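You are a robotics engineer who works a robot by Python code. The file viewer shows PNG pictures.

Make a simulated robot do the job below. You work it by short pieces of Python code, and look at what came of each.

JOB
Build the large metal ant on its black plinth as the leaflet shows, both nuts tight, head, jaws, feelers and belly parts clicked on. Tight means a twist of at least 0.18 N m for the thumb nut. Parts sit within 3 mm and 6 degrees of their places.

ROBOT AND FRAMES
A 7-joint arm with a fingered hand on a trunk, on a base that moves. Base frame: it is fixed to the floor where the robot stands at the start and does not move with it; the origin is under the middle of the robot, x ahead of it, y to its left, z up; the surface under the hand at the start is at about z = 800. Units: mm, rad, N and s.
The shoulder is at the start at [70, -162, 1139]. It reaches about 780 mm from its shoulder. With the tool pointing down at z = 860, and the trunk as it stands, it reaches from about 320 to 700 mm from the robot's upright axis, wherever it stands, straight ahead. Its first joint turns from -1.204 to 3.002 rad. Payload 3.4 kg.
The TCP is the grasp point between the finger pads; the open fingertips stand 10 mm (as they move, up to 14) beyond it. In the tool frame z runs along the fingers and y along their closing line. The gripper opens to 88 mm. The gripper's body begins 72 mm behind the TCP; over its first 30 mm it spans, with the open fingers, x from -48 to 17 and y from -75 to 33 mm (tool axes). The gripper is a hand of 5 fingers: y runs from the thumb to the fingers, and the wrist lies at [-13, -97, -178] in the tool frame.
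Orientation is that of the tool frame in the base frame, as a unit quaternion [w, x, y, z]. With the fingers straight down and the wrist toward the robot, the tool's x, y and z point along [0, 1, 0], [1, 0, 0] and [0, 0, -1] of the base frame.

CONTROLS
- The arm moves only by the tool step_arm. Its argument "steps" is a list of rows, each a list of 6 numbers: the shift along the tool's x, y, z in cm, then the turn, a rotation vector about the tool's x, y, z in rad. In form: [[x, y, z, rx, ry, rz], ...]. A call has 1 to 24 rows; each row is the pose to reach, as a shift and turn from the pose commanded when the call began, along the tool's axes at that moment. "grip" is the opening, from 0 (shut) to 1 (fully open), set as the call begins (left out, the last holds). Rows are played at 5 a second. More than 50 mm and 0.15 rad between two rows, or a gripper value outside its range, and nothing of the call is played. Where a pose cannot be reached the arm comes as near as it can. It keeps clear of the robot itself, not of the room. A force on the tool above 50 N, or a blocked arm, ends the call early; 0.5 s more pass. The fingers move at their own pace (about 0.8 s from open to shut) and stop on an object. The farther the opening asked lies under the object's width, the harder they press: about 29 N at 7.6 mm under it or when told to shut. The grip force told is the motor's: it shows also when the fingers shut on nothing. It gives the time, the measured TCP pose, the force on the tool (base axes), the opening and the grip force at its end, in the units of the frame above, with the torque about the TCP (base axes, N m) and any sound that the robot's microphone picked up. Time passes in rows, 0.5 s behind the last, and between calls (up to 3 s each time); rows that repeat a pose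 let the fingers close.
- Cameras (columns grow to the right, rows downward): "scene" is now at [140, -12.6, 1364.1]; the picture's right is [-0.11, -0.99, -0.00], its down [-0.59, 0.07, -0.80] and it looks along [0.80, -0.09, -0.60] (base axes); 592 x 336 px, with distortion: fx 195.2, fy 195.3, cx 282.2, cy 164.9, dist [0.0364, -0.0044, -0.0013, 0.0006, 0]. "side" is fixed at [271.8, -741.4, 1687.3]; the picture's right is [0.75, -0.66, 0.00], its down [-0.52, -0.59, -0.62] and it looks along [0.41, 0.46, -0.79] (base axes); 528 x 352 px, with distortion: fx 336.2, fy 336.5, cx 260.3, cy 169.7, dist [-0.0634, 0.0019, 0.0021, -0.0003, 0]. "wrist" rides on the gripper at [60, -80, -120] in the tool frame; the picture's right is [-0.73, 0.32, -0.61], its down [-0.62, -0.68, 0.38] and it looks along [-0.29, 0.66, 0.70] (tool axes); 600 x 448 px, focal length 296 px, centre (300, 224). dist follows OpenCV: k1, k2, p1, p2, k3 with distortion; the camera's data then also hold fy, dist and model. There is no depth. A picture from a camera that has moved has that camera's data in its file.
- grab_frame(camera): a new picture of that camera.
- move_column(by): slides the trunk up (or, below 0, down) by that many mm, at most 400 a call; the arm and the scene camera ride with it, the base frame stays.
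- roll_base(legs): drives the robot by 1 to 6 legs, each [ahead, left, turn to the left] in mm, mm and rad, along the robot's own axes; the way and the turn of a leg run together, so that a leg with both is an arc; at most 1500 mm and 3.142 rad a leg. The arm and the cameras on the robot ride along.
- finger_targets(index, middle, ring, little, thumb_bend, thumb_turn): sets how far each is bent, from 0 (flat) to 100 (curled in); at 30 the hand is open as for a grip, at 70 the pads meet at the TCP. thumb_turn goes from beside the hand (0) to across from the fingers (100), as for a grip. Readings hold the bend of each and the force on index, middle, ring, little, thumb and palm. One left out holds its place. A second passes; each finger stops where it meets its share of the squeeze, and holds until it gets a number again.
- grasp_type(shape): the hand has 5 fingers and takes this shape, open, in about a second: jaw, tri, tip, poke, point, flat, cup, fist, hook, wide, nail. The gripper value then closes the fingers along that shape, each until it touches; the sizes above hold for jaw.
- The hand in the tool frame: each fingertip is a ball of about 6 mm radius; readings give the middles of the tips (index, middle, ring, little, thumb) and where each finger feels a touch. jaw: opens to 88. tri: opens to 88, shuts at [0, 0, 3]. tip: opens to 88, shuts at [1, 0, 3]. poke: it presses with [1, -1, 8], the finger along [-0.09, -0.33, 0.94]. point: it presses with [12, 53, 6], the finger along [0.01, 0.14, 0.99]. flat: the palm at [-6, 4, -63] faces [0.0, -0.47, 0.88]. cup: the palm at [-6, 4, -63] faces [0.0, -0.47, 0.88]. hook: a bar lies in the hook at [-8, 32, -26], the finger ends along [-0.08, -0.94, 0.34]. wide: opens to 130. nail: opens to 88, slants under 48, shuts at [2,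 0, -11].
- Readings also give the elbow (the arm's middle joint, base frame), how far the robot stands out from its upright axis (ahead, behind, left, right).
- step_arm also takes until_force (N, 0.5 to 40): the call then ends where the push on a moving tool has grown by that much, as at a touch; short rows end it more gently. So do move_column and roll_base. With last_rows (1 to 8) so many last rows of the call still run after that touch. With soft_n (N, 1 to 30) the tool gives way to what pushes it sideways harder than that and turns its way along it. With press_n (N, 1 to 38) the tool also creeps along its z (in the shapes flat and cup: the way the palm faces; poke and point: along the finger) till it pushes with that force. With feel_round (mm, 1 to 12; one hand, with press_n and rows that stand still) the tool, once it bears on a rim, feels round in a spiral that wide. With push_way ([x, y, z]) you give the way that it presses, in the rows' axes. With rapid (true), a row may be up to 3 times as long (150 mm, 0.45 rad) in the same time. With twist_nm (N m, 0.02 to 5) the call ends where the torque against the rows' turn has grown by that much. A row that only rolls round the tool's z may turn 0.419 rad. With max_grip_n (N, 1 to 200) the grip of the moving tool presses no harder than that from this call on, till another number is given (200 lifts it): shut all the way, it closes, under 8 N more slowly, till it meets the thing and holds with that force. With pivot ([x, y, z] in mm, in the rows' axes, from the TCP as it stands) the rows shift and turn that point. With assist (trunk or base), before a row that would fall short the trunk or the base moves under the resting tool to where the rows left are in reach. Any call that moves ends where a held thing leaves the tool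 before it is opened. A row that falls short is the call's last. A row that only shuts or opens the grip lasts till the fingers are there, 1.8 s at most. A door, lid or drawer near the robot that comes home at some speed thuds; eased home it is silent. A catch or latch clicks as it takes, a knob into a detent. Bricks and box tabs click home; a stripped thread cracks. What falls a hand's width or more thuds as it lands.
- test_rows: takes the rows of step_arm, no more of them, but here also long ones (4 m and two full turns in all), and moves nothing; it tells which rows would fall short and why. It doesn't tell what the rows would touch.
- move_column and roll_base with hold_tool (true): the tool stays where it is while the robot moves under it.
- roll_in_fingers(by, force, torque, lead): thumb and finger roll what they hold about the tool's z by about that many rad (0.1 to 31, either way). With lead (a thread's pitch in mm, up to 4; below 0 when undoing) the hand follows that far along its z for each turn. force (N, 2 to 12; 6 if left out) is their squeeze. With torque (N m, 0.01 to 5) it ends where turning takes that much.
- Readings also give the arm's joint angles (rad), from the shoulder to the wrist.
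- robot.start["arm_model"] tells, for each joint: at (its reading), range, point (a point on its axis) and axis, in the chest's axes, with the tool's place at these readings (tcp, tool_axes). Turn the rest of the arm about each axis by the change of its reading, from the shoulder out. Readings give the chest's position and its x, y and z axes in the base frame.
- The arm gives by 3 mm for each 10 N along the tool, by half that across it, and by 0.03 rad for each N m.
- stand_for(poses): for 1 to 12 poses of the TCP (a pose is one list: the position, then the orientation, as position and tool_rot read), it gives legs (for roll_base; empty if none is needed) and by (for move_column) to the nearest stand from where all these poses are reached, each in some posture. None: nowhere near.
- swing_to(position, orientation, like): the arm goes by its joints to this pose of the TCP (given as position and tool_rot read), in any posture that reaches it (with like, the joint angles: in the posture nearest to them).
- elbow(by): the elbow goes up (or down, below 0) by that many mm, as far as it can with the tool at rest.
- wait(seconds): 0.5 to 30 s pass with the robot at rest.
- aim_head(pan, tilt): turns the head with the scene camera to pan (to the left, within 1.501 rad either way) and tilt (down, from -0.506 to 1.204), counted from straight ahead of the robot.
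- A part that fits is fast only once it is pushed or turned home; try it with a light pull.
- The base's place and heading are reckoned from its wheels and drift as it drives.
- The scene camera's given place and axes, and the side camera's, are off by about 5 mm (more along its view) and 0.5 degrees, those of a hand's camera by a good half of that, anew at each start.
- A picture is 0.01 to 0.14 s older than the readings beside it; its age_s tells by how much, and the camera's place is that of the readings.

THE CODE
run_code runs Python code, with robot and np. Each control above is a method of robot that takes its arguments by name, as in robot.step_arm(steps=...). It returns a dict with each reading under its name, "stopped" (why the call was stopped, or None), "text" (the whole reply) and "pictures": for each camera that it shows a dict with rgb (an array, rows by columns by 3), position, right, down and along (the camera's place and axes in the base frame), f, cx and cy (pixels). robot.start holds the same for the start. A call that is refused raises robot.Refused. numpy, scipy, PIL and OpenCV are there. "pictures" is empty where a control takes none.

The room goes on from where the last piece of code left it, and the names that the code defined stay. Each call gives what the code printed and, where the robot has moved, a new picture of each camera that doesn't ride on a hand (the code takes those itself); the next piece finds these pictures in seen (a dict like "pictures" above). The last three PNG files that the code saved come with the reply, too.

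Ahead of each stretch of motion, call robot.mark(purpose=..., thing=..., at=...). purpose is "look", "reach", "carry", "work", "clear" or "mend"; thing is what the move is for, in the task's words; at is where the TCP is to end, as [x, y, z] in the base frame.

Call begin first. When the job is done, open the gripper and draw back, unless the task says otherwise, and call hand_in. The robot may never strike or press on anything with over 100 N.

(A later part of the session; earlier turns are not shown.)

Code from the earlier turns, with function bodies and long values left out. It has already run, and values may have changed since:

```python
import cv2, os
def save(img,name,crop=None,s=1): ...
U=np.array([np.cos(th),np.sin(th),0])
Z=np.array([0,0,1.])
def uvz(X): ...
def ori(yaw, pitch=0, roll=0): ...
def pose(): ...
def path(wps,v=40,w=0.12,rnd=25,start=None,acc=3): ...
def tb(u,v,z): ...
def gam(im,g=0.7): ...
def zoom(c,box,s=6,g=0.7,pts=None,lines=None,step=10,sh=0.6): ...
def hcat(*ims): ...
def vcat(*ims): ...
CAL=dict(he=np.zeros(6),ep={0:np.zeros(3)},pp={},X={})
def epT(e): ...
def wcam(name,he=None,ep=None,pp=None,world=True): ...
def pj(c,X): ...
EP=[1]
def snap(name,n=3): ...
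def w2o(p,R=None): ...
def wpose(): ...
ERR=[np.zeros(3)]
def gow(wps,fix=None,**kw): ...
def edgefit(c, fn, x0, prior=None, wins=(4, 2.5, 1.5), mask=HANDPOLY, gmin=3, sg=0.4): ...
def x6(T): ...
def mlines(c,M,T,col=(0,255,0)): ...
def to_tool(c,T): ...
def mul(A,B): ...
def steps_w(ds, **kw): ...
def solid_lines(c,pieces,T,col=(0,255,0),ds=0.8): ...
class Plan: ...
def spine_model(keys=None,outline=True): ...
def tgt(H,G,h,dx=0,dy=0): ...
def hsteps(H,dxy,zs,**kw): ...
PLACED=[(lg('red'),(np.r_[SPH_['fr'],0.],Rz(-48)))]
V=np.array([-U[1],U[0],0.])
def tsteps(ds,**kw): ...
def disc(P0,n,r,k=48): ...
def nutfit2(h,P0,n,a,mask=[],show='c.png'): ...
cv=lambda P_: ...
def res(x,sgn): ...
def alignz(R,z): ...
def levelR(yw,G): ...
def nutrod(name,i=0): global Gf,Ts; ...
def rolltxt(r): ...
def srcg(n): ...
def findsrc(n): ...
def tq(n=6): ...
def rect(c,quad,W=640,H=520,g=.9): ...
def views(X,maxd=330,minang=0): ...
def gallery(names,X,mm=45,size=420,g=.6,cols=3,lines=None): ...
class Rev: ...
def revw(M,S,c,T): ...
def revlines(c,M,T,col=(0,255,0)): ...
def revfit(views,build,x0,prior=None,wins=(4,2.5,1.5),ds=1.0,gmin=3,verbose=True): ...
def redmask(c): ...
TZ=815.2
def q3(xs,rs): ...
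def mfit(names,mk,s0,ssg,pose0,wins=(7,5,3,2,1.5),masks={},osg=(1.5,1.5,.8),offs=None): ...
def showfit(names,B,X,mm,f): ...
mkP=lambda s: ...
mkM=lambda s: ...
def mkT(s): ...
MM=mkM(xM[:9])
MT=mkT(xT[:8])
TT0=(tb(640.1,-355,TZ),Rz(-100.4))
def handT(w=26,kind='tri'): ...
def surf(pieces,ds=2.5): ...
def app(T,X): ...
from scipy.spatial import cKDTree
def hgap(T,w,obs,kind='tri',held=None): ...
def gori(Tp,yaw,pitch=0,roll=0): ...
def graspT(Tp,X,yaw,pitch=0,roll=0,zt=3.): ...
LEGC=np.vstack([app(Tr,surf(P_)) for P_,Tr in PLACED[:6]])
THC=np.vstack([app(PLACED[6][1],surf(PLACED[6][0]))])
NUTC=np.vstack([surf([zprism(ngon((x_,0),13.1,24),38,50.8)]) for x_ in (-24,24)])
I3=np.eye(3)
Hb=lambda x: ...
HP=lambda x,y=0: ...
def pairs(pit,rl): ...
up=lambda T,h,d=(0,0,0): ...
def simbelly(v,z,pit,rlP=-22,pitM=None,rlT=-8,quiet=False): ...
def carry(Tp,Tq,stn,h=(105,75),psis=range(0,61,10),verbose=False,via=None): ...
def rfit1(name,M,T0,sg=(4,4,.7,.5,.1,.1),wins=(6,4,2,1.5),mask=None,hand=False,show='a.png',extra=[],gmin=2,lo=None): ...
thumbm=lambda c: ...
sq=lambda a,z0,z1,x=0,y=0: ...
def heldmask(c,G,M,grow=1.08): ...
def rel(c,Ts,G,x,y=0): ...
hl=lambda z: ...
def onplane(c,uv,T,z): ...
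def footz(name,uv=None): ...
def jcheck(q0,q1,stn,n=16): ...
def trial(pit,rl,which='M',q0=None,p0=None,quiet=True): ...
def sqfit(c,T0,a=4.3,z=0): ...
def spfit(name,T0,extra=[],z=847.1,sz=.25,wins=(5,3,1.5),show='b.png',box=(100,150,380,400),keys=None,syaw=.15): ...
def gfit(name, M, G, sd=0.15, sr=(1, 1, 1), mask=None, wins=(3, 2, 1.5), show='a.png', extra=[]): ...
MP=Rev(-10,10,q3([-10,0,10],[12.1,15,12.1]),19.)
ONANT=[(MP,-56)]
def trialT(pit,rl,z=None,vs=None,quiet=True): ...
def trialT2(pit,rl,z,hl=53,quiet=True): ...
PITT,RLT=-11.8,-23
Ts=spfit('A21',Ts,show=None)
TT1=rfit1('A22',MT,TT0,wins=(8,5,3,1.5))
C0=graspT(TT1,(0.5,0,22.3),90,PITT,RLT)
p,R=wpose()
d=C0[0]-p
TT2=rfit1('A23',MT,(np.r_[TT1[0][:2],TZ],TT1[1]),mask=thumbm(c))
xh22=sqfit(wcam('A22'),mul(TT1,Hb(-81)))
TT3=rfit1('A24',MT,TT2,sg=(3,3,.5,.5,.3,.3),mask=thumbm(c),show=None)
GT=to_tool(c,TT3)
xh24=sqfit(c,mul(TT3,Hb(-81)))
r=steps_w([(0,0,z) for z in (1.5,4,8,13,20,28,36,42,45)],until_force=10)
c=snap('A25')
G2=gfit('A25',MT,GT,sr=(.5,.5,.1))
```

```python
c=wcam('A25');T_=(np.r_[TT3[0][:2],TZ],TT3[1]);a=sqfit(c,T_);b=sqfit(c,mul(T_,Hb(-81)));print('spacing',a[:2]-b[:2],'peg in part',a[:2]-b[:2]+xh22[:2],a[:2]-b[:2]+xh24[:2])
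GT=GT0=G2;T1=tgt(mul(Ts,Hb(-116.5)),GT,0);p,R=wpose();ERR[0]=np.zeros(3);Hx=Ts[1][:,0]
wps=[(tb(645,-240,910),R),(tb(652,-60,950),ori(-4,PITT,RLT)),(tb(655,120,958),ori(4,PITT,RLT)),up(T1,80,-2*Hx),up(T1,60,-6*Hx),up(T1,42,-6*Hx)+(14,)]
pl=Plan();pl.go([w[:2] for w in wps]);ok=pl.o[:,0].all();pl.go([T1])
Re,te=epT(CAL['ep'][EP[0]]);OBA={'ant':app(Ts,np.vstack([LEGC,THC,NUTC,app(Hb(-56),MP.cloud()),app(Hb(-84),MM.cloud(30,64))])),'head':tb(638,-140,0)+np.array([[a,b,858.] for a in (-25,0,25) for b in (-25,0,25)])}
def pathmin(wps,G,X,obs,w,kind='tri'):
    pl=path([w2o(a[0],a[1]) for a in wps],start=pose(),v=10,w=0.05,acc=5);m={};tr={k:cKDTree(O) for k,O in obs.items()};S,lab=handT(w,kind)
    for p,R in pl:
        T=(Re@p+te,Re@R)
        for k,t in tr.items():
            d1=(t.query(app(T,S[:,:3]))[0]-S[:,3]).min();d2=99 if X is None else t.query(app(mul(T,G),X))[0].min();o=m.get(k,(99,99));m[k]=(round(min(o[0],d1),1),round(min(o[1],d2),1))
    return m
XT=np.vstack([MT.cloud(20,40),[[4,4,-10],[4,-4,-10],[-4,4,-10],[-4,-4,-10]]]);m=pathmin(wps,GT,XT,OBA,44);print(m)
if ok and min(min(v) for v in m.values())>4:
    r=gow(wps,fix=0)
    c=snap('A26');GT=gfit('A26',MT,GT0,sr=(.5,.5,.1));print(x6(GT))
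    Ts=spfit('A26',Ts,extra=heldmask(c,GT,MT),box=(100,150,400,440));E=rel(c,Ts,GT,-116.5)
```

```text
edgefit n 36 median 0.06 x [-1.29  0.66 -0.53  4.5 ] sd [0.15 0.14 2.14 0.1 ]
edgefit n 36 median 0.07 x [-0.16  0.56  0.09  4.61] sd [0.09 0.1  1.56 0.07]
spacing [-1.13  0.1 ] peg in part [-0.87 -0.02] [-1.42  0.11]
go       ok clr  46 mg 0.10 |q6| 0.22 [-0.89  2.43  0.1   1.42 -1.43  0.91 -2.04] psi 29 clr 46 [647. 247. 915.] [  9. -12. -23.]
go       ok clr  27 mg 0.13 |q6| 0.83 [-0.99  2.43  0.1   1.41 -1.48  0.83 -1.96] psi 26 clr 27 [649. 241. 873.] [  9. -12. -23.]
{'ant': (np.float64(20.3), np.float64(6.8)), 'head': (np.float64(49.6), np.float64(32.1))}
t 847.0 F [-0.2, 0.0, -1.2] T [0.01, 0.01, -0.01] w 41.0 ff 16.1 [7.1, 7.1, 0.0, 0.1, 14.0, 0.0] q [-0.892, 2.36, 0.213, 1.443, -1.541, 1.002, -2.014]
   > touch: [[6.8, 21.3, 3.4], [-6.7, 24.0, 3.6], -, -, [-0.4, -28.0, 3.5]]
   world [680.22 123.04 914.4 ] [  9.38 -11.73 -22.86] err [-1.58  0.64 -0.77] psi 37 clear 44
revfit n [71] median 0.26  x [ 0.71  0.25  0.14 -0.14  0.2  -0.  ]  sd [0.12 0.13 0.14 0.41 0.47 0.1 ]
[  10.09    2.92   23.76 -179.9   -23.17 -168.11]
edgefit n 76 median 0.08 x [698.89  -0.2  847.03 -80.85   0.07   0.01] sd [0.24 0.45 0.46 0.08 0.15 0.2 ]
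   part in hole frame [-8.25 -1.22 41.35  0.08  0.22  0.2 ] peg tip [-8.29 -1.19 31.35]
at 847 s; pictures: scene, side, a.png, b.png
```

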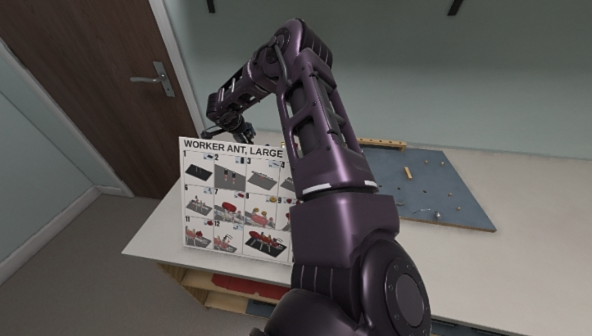

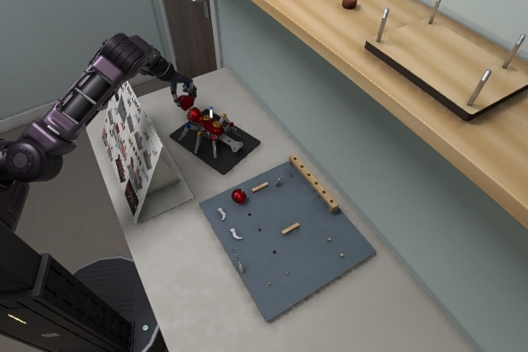

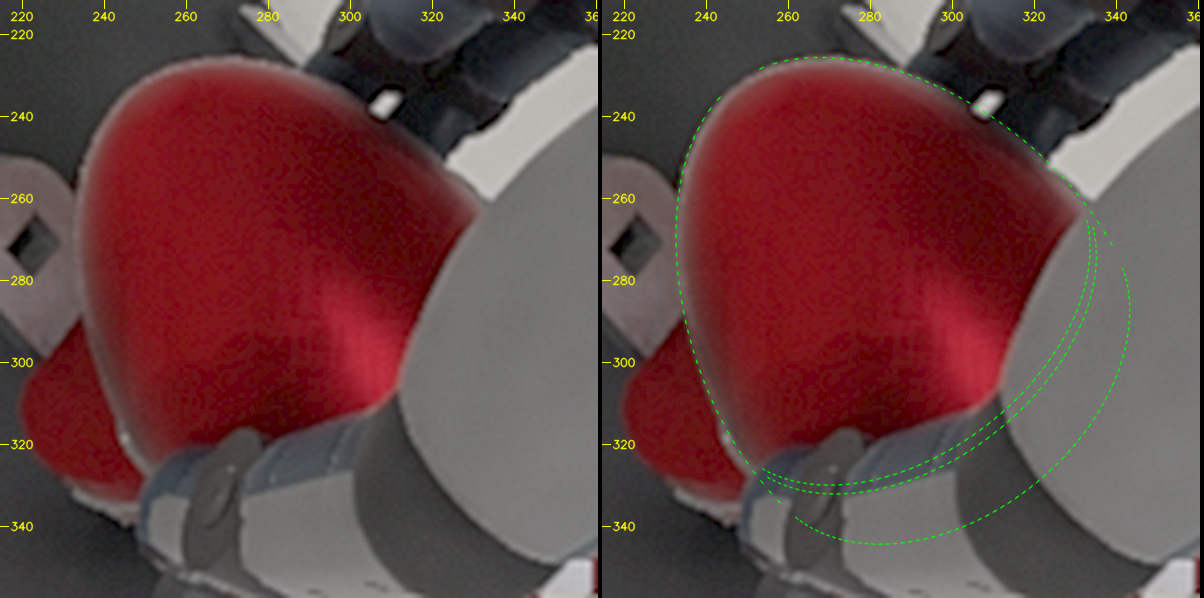

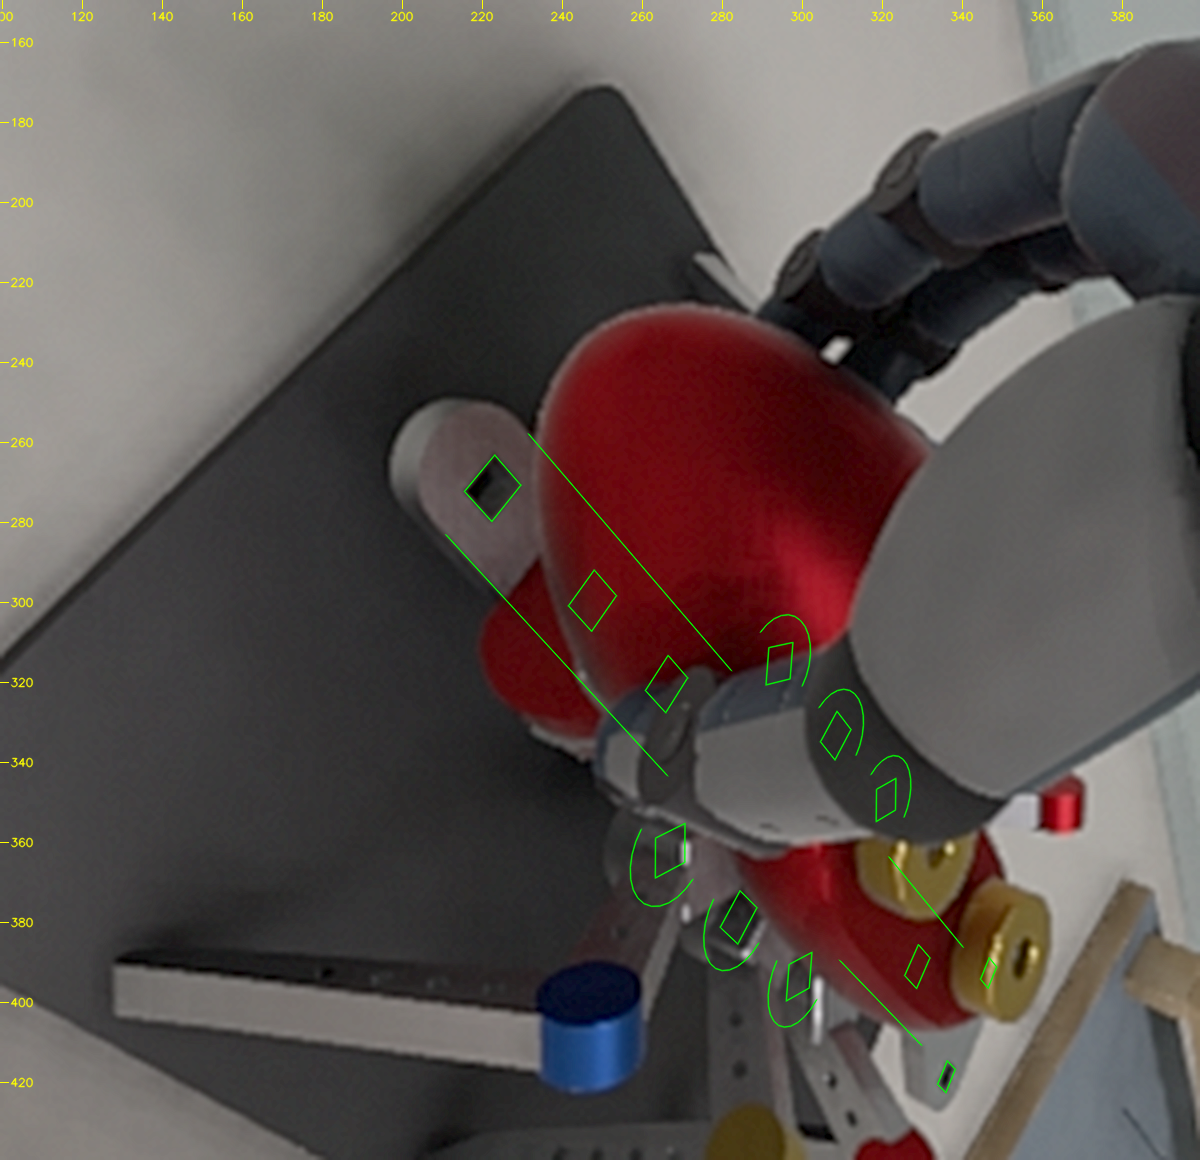

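```python
GT=mul(((GT0[0]*.7+GT[0]*.3),GT0[1]),Hb(-1.0));MTp=MT  # frame now at the peg
Ts26=Ts;H=mul(Ts,Hb(-116.5));T1=tgt(H,GT,13.5,dx=-2.5);ERR[0]=np.zeros(3);rel(c,Ts,GT,-116.5)
r=gow([(T1[0]+[0,0,13]-1.5*Hx,T1[1],9),T1+(5,)],fix=0,until_force=6)
c=snap('A27');save(zoom(c,(100,150,400,440),4,step=20,lines=mlines(c,spine_model(None),Ts)+solid_lines(c,PLACED[4][0],mul(Ts,PLACED[4][1]),(255,255,0))),'b.png');E=rel(c,Ts,GT,-116.5)
```

```text
part in hole frame [-8.77 -1.34 41.67  0.22  0.01  0.2 ] peg tip [-8.78 -1.3  31.67]
t 848.8 F [0.3, 0.1, -2.3] T [0.02, 0.01, -0.02] w 41.2 ff 15.7 [6.7, 7.5, 0.0, 0.0, 14.1, 0.1] q [-0.96, 2.354, 0.209, 1.424, -1.562, 0.953, -1.977]
   > touch: [[8.0, 21.5, 4.3], [-7.9, 23.2, 4.0], -, -, [1.0, -28.2, 3.4]]
   world [683.59 116.43 887.3 ] [  8.69 -11.91 -22.76] err [ 0.95 -0.7   1.08] psi 35 clear 35
   part in hole frame [-1.75  0.86 14.58 -0.49  0.11  0.02] peg tip [-1.77  0.86  4.58]
at 849 s; pictures: scene, side, b.png
```

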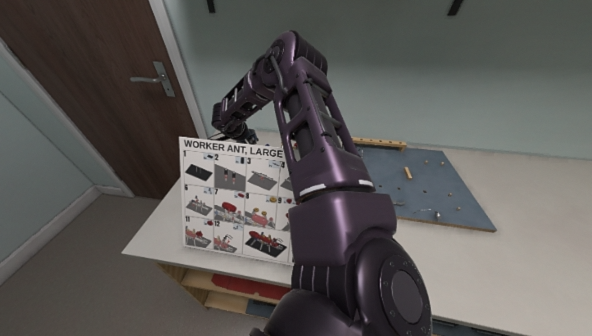

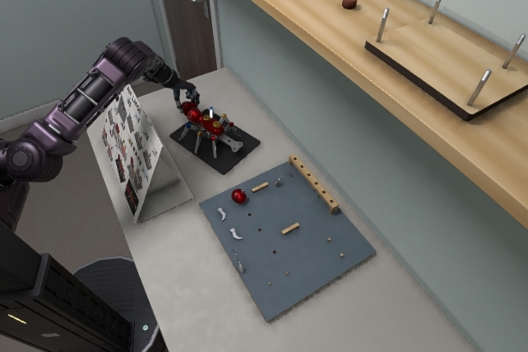

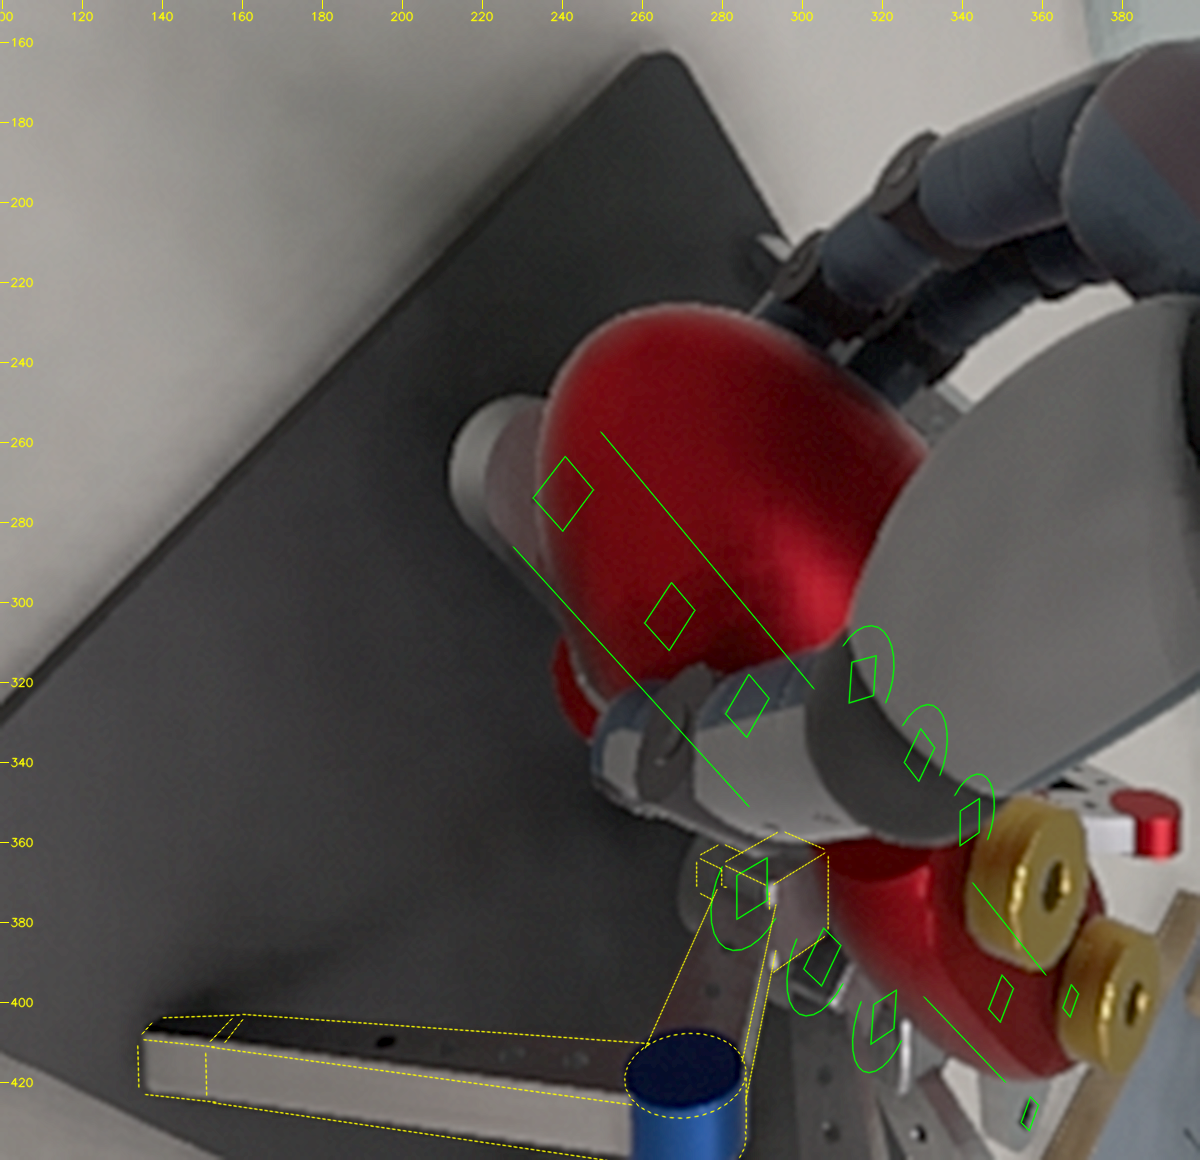

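```python
def endfn(T,xc,yc,r,zb,dz=0):
    t=np.radians(np.arange(120,262,4.));t2=np.radians(np.arange(150,262,4.));xs=np.arange(0,14,1.)
    P_=np.r_[np.c_[xc+r*np.cos(t),yc+r*np.sin(t),0*t+dz],np.c_[xc+r*np.cos(t2),yc+r*np.sin(t2),0*t2+zb+dz],np.c_[xc+xs,yc-r+0*xs,0*xs+dz],np.c_[xc+xs,yc-r+0*xs,0*xs+zb+dz]]
    T_=np.r_[np.c_[-np.sin(t),np.cos(t),0*t],np.c_[-np.sin(t2),np.cos(t2),0*t2],np.tile([1.,0,0],(2*len(xs),1))];return app(T,P_),T_@T[1].T
for n in ('A26','A21','A16'):
    c_=wcam(n);Tn=spfit(n,Ts26,extra=heldmask(c_,GT,MT,1.03) if n=='A26' else [],show=None)
    x=edgefit(c_,lambda x:endfn(Tn,*x),[-116.5,0,12,-8],lambda x:(x-[-116.5,0,12,-8])/[3,1,1,2],wins=(3,2,1.5),mask=heldmask(c_,GT,MT,1.03) if n=='A26' else None,gmin=1.5)
    if n=='A26': XE=x
c=wcam('A27');x=edgefit(c,lambda x:endfn(Ts26,XE[0]+x[0],XE[1]+x[1],XE[2],XE[3]),[0,0],lambda x:x/4,wins=(4,2,1.5),mask=heldmask(c,GT,MT,1.0),gmin=1.5)
Ts=mul(Ts26,(np.r_[x,0],I3));E=rel(c,Ts,GT,-116.5)
P_,T_=endfn(Ts,*XE);save(zoom(c,(200,235,270,320),10,g=.55,pts=None,lines=[np.array([a,b]) for a,b in zip(pj(c,P_-T_*.2),pj(c,P_+T_*.2))]),'a.png')
G27=gfit('A27',MT,GT0,sr=(.5,.5,.1),show=None);print(x6(G27))
```

```text
edgefit n 75 median 0.08 x [698.9   -0.2  847.03 -80.85   0.07   0.01] sd [0.25 0.45 0.46 0.08 0.15 0.2 ]
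edgefit n 70 median 0.27 x [-114.46    2.65   14.05   -6.64] sd [0.53 0.46 0.49 0.48]
edgefit n 106 median 0.09 x [698.69   0.55 847.11 -80.89   0.29   0.02] sd [0.18 0.27 0.44 0.08 0.21 0.2 ]
edgefit n 85 median 0.14 x [-120.86    0.19   11.4    -0.08] sd [0.26 0.18 0.2  0.47]
edgefit n 98 median 0.06 x [699.18   0.94 847.12 -81.28   0.32   0.01] sd [0.2  0.29 0.4  0.08 0.17 0.2 ]
edgefit n 56 median 0.30 x [-117.43    1.09   12.39   -6.75] sd [0.59 0.46 0.45 0.64]
edgefit n 56 median 0.43 x [ 0.58 -0.21] sd [0.2  0.14]
   part in hole frame [-2.32  1.06 14.58 -0.49  0.11  0.02] peg tip [-2.34  1.06  4.58]
revfit n [74] median 0.28  x [ 0.45  0.24  0.05 -0.54  0.37  0.  ]  sd [0.12 0.13 0.14 0.42 0.47 0.1 ]
[   9.88    2.91   23.65 -179.51  -23.41 -168.26]
at 849 s; pictures: a.png
```

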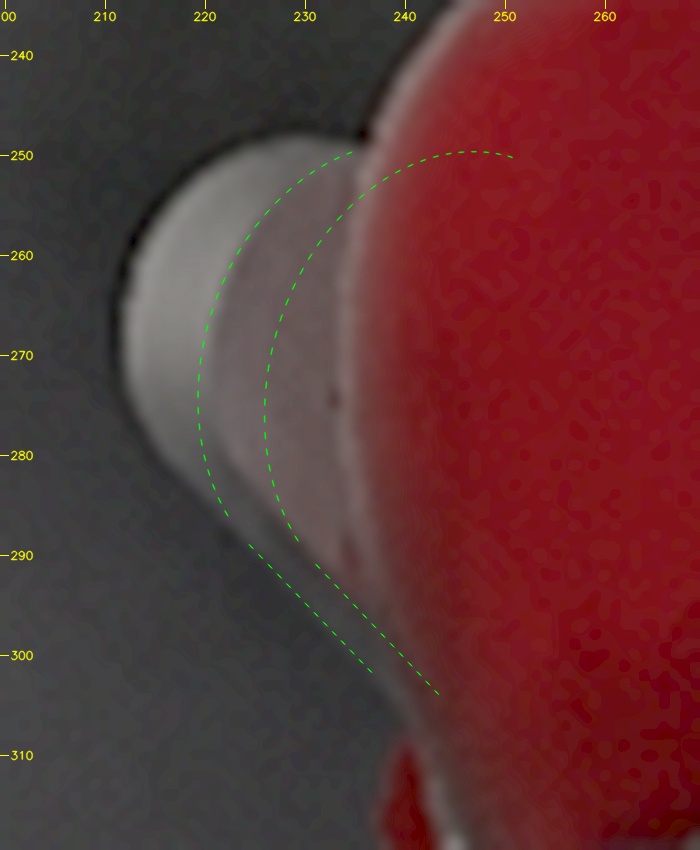

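```python
for n in ('A21','A16','A26'):
    c_=wcam(n);Tn=Ts26 if n=='A26' else spfit(n,Ts26,show=None)
    x=edgefit(c_,lambda x:endfn(Tn,*x),[-121,0,11.4,-9],lambda x:(x-[-121,0,11.4,-9])/[3,1,.2,2],wins=(3,2,1.5),mask=heldmask(c_,GT,MT,1.03) if n=='A26' else None,gmin=1.5)
XE=x
c=wcam('A27');x=edgefit(c,lambda x:endfn(Ts26,XE[0]+x[0],XE[1]+x[1],XE[2],XE[3]),[0,0],lambda x:x/4,wins=(3,2,1.5),mask=heldmask(c,GT,MT,1.0),gmin=1.5)
Ts=mul(Ts26,(np.r_[x,0],I3));E=rel(c,Ts,GT,-116.5)
P_,T_=endfn(Ts,*XE);save(zoom(c,(200,235,270,320),10,g=.55,pts=None,lines=[np.array([a,b]) for a,b in zip(pj(c,P_-T_*.2),pj(c,P_+T_*.2))]+mlines(c,spine_model(None),Ts)),'a.png')
```

```text
edgefit n 106 median 0.09 x [698.69   0.55 847.11 -80.89   0.29   0.02] sd [0.18 0.27 0.44 0.08 0.21 0.2 ]
edgefit n 74 median 0.13 x [-121.28    0.1    11.26   -7.88] sd [0.3  0.17 0.21 0.55]
edgefit n 98 median 0.06 x [699.18   0.94 847.12 -81.28   0.32   0.01] sd [0.2  0.29 0.4  0.08 0.17 0.2 ]
edgefit n 85 median 0.15 x [-121.27    0.09   11.18   -8.12] sd [0.22 0.14 0.17 0.35]
edgefit n 89 median 0.13 x [-121.17    0.17   11.24   -8.28] sd [0.26 0.17 0.19 0.31]
edgefit n 83 median 0.12 x [ 0.23 -0.11] sd [0.11 0.08]
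   part in hole frame [-1.98  0.96 14.58 -0.49  0.11  0.02] peg tip [-2.    0.97  4.58]
at 849 s; pictures: a.png
```

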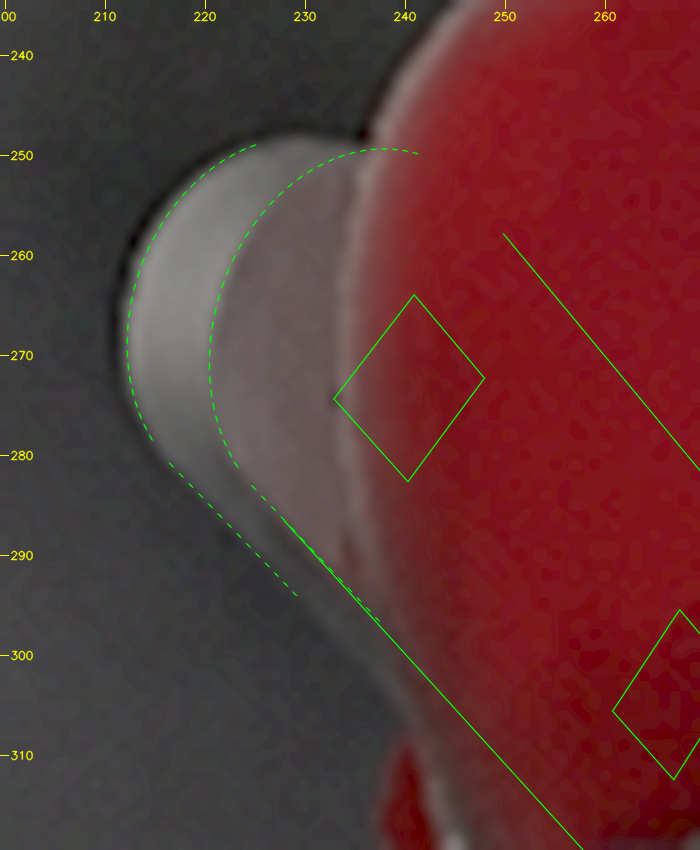

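```python
H=mul(Ts,Hb(-116.5));dx,dy=1.8,-.95
r=steps_w([H[1]@np.array(a) for a in [(dx/2,dy/2,-.5),(dx,dy,-1.5),(dx,dy,-3),(dx,dy,-4.5),(dx,dy,-6),(dx,dy,-7.5),(dx,dy,-9),(dx,dy,-11),(dx,dy,-13),(dx,dy,-14.5)]],until_force=5)
def tipstate(name):
    global Ts
    c=snap(name);x=edgefit(c,lambda x:endfn(Ts26,XE[0]+x[0],XE[1]+x[1],XE[2],XE[3]),[0,0],lambda x:x/4,wins=(4,2,1.5),mask=heldmask(c,GT,MT,1.0),gmin=1.5)
    Ts=mul(Ts26,(np.r_[x,0],I3));G=gfit(name,MT,GT0,sr=(.5,.5,.1),sd=.5);print(x6(G));rel(c,Ts,mul(G,Hb(-.6)),-116.5)
tipstate('A28')
```

```text
t 851.2 F [1.4, 1.9, -0.5] T [-0.02, -0.05, 0.01] w 36.7 ff 15.6 [9.1, 8.4, 0.0, 0.0, 15.3, 0.0] q [-0.977, 2.353, 0.204, 1.428, -1.576, 0.934, -1.957]
   > touch: [[7.1, 20.6, 4.3], [-8.2, 23.8, 4.0], -, -, [-1.2, -27.4, 3.5]]
   > stopped in row 10: the force on the tool changed by as much as was asked; the commanded pose now lies on the row's line, as far along as the tool got
   moved [ 0.33 -1.09 -8.3 ] world [683.91 115.33 879.  ] [  8.89 -11.78 -22.75] clear 30
edgefit n 56 median 0.15 x [0.41 0.84] sd [0.12 0.11]
revfit n [72] median 0.24  x [-1.   -0.53 -0.12 -0.29  0.25 -0.  ]  sd [0.13 0.28 0.37 0.41 0.47 0.1 ]
[   8.39    2.14   23.5  -179.75  -23.24 -168.16]
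   part in hole frame [ 0.37 -0.25  7.01 -0.58  0.37  0.14] peg tip [ 0.31 -0.22 -2.99]
at 851 s; pictures: scene, side, a.png
```

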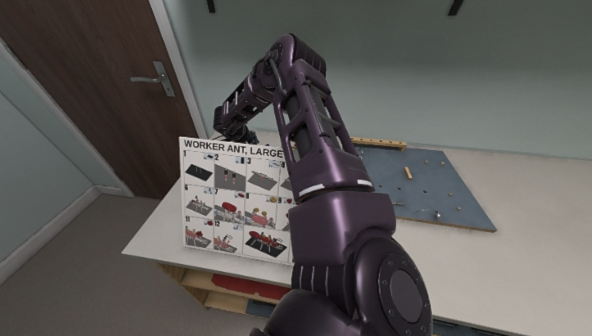

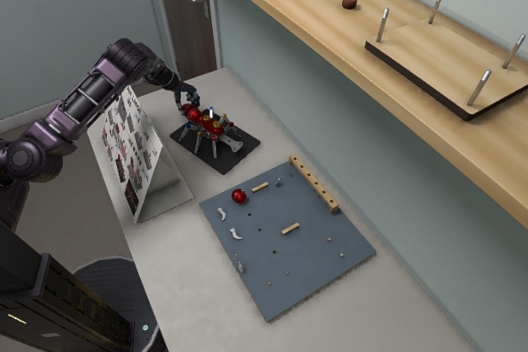

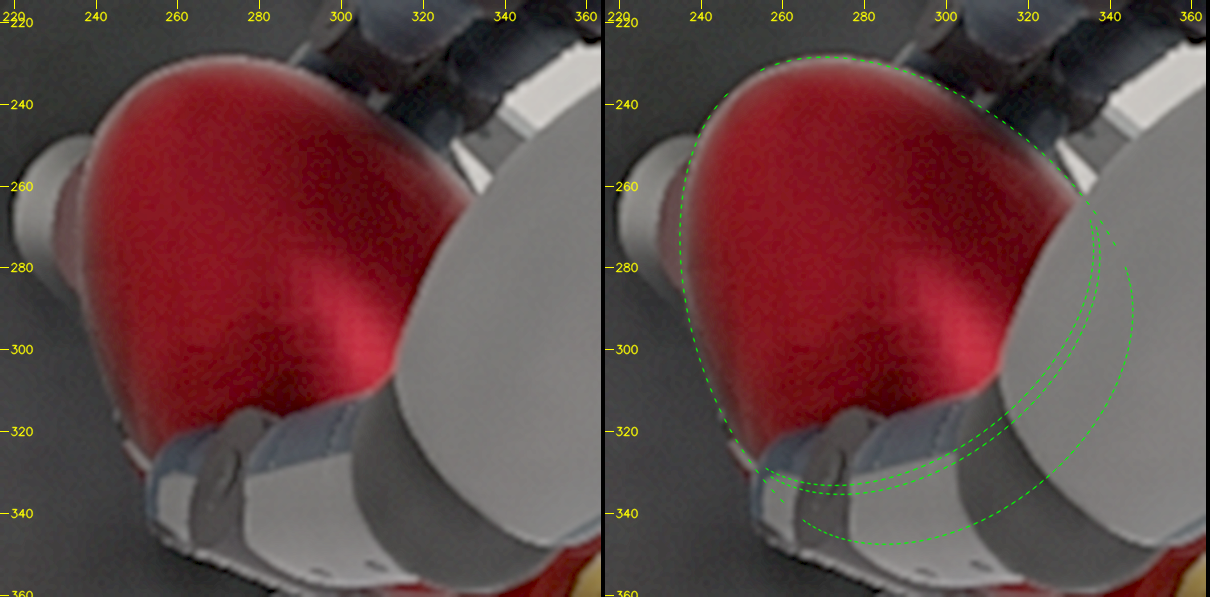

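```python
r=hsteps(H,(-.45,.35),[.5,1.5,2.5,3.5,4.5,5.5,6.5,7.5,8.5],until_force=9);print(r['fingertips'])
tipstate('A29')
```

```text
t 853.4 F [2.2, 0.6, 2.9] T [0.06, -0.05, 0.01] w 37.1 ff 16.0 [9.3, 8.3, 0.1, 0.0, 15.2, 0.1] q [-1.004, 2.358, 0.208, 1.419, -1.583, 0.92, -1.943]
   > touch: [[7.4, 21.7, 3.5], [-8.1, 24.3, 4.0], -, -, [-1.1, -28.1, 3.2]]
   moved [-0.49 -0.51 -7.9 ] world [683.43 114.82 871.1 ] [  8.66 -11.72 -22.6 ] clear 26
[[8.1, 22.3, 2.7], [-7.3, 25.6, 4.2], [-22.6, -4.4, -54.2], [-31.4, -5.3, -59.2], [-0.1, -30.3, 2.8]]
edgefit n 20 median 0.06 x [0.6  0.21] sd [0.23 0.22]
revfit n [66] median 0.28  x [-0.83 -0.31 -0.12 -0.44  0.27  0.  ]  sd [0.14 0.29 0.37 0.43 0.47 0.1 ]
[   8.57    2.36   23.49 -179.6   -23.29 -168.22]
   part in hole frame [ 0.37  0.04 -1.   -0.99  0.54  0.2 ] peg tip [  0.28   0.08 -11.  ]
at 853 s; pictures: scene, side, a.png
```

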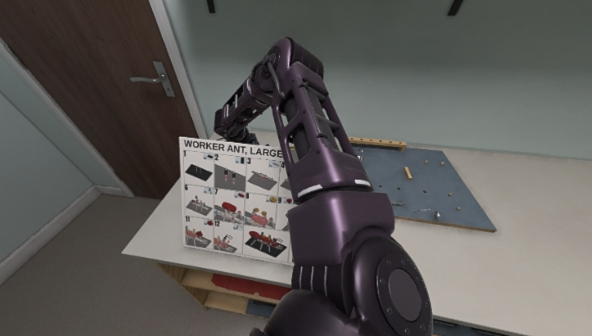

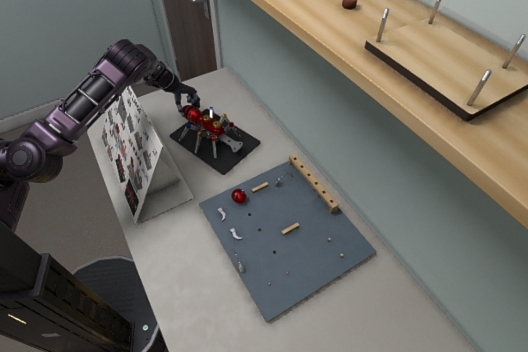

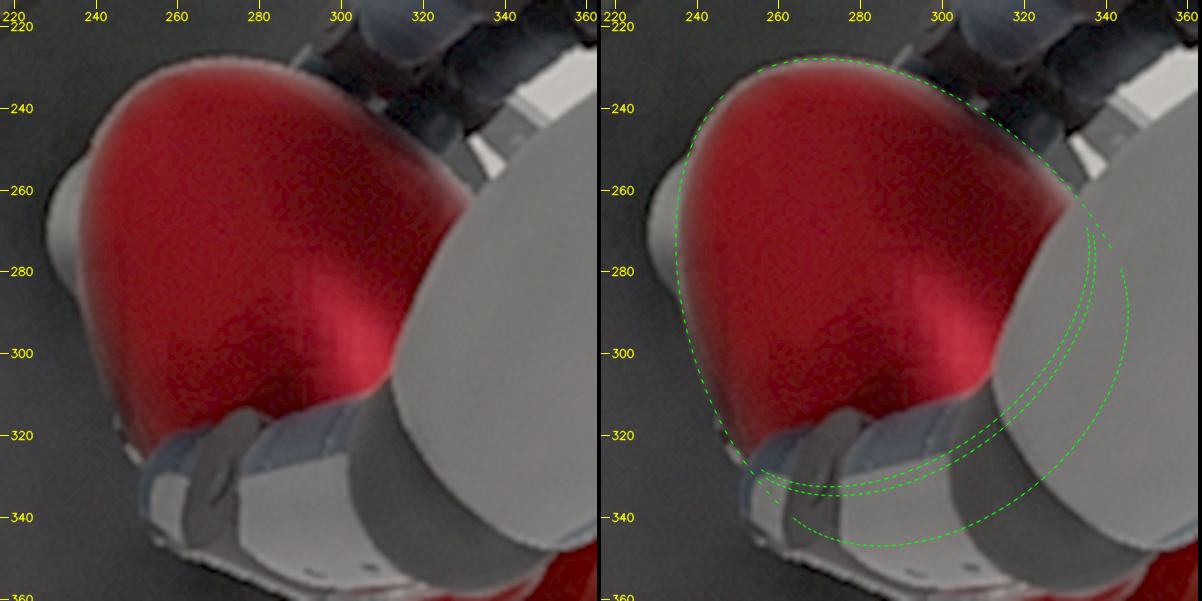

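```python
robot.mark(purpose='work',thing='belly tip',at=[float(a) for a in pose()[0]-[0,0,1]])
r=hsteps(H,(0,.2),[1,2,3,4],until_force=12);print(r['fingertips'])
```

```text
t 854.5 F [3.8, 0.5, 9.6] T [-0.06, 0.1, 0.0] w 37.1 ff 15.8 [8.7, 8.7, 0.0, 0.0, 16.1, 0.0] q [-1.016, 2.36, 0.213, 1.408, -1.576, 0.918, -1.951]
   > touch: [[6.6, 21.2, 4.6], [-8.5, 24.7, 4.4], -, -, [-0.3, -27.9, 2.9]]
   > heard: snap
   moved [ 0.68  0.72 -1.2 ] world [684.11 115.54 869.9 ] [  8.76 -11.94 -22.93] clear 26
[[6.6, 22.2, 3.0], [-7.7, 24.9, 2.7], [-22.6, -4.4, -54.2], [-31.4, -5.3, -59.2], [-0.8, -29.6, 2.8]]
at 854 s; pictures: scene, side
```

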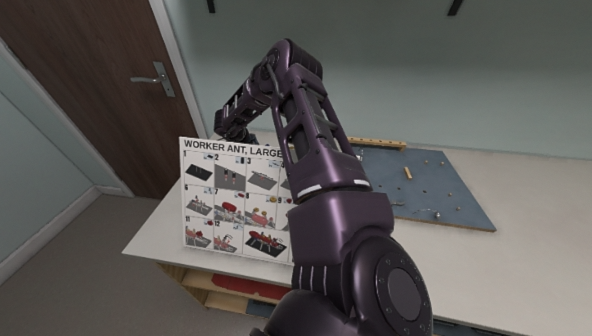

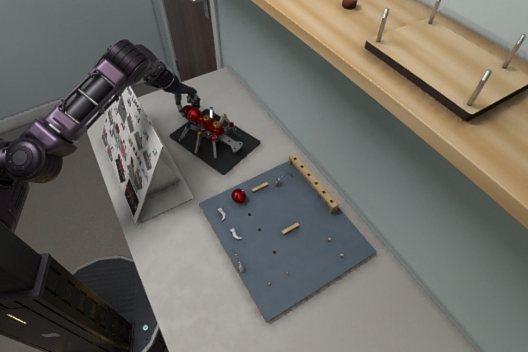

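```python
r=hsteps(H,(0,.3),[-2,-4,-5.5,-6.8,-7.8,-8.3,-8.3,-8.3],until_force=17)
tipstate('A30');ONANT.append((MT,-115.6))
for k,X in dict(j1=tb(570,-160,820),j2=tb(570,-240,820)).items(): print(k,views(X,300)[:20])
```

```text
t 856.5 F [1.8, 2.8, -6.8] T [0.02, 0.08, 0.11] w 36.1 ff 15.8 [9.5, 9.4, 0.0, 0.0, 14.0, 0.1] q [-0.997, 2.353, 0.208, 1.421, -1.573, 0.923, -1.962]
   > mean force: [2.07, 1.69, -7.2]
   > touch: [[7.5, 20.9, 3.8], [-6.8, 24.7, 4.4], -, -, [0.1, -27.1, 3.1]]
   moved [-0.21  0.49  1.4 ] world [683.9  116.03 871.3 ] [  8.97 -12.28 -22.55] clear 28
edgefit n 24 median 0.08 x [-0.96  0.14] sd [0.19 0.18]
revfit n [72] median 0.35  x [ 0.16 -0.15  0.38 -0.48  0.24  0.  ]  sd [0.14 0.28 0.38 0.42 0.47 0.1 ]
[   9.55    2.51   23.99 -179.55  -23.28 -168.24]
   part in hole frame [ 0.09  0.51 -1.63 -0.73  0.56 -0.36] peg tip [ -0.01   0.45 -11.63]
j1 [(130, 'A3', -104, 70, [71.0, 330.0]), (131, 'A2', -102, 70, [75.0, 326.0]), (162, 'A1', -99, 72, [72.0, 312.0]), (165, 'A4', -105, 74, [50.0, 311.0])]
j2 [(148, 'A12', -101, 64, [132.0, 368.0]), (150, 'A13', -102, 64, [132.0, 371.0]), (175, 'A2', -94, 45, [215.0, 416.0]), (193, 'A11', -100, 70, [108.0, 338.0]), (198, 'A14', -101, 71, [100.0, 332.0]), (201, 'A1', -94, 50, [193.0, 392.0]), (202, 'A4', -96, 52, [178.0, 393.0]), (279, 'N1', -139, 43, [359.0, 400.0])]
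at 856 s; pictures: scene, side, a.png
```

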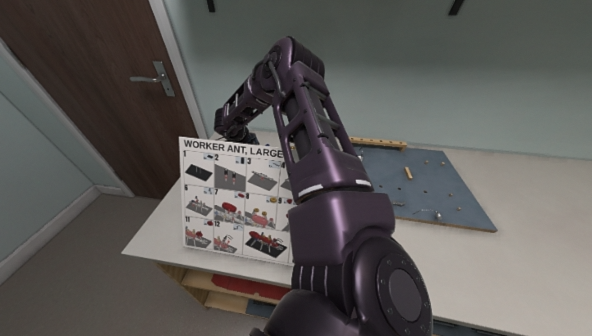

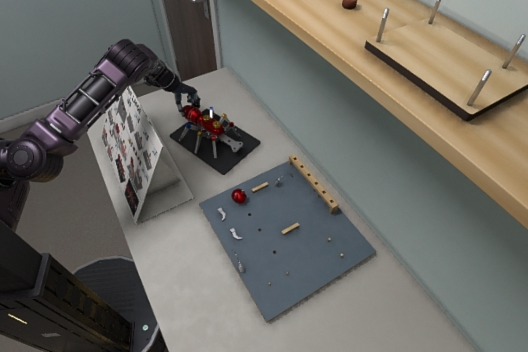

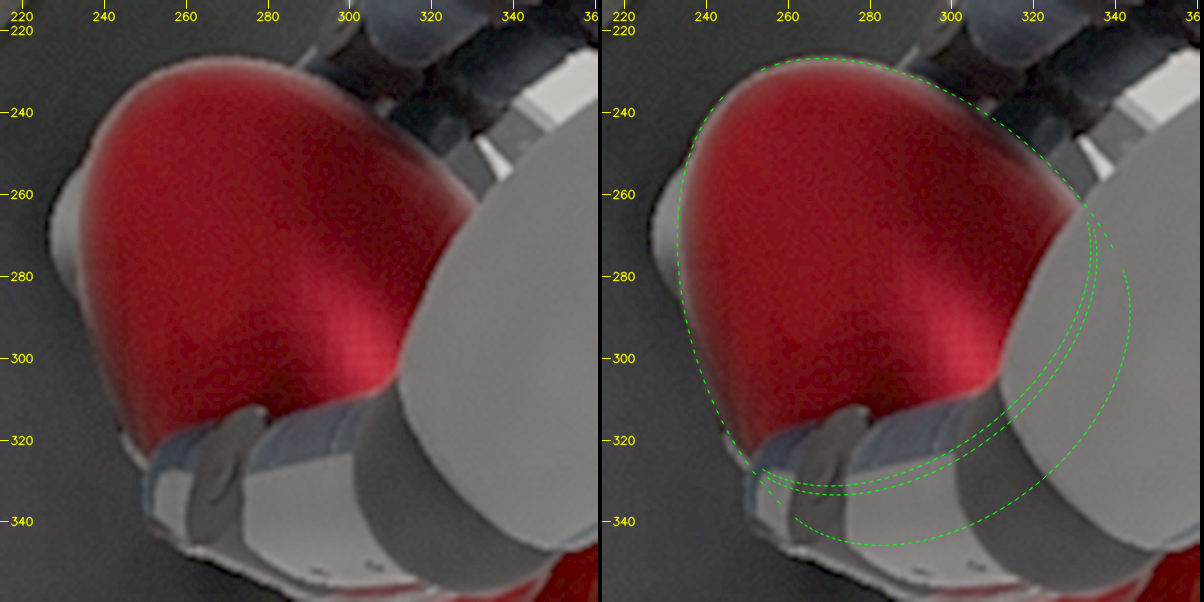

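```python
save(gallery(['A2','A1','A4'],tb(570,-175,820),36,size=430),'a.png')
save(gallery(['A11','A1','A14','A12','A4','N1'],tb(570,-252,820),36,size=430),'b.png')
def ortho(c,u0,v0,z,hu=25,hv=40,s=9,g=.6):
    us=u0+hu-np.arange(0,2*hu,1/s);vs=v0+hv-np.arange(0,2*hv,1/s);Ug,Vg=np.meshgrid(us,vs,indexing='ij')
    P_=Ug.reshape(-1,1)*U+Vg.reshape(-1,1)*V+z*Z;uv=pj(c,P_).reshape(len(us),len(vs),2).astype(np.float32)
    im=np.ascontiguousarray(gam(cv2.remap(c['rgb'],uv[...,0],uv[...,1],cv2.INTER_LANCZOS4),g))
    for k in range(-100,101,5):
        a=int((hv+k)*s);cv2.line(im,(a,0),(a,8),(255,255,0),1);cv2.putText(im,'%.0f'%(v0-k),(a-16,20),0,.34,(255,255,0));a=int((hu+k)*s);cv2.line(im,(0,a),(8,a),(255,255,0),1);cv2.putText(im,'%.0f'%(u0-k),(10,a+4),0,.36,(255,255,0))
    return im
save(vcat(hcat(ortho(wcam('A1'),570,-175,824,hv=35),ortho(wcam('A2'),570,-175,824,hv=35)),hcat(ortho(wcam('A11'),570,-252,824,hv=35),ortho(wcam('A1'),570,-252,824,hv=35))),'c.png')
```

```text
at 856 s; pictures: a.png, b.png, c.png
```

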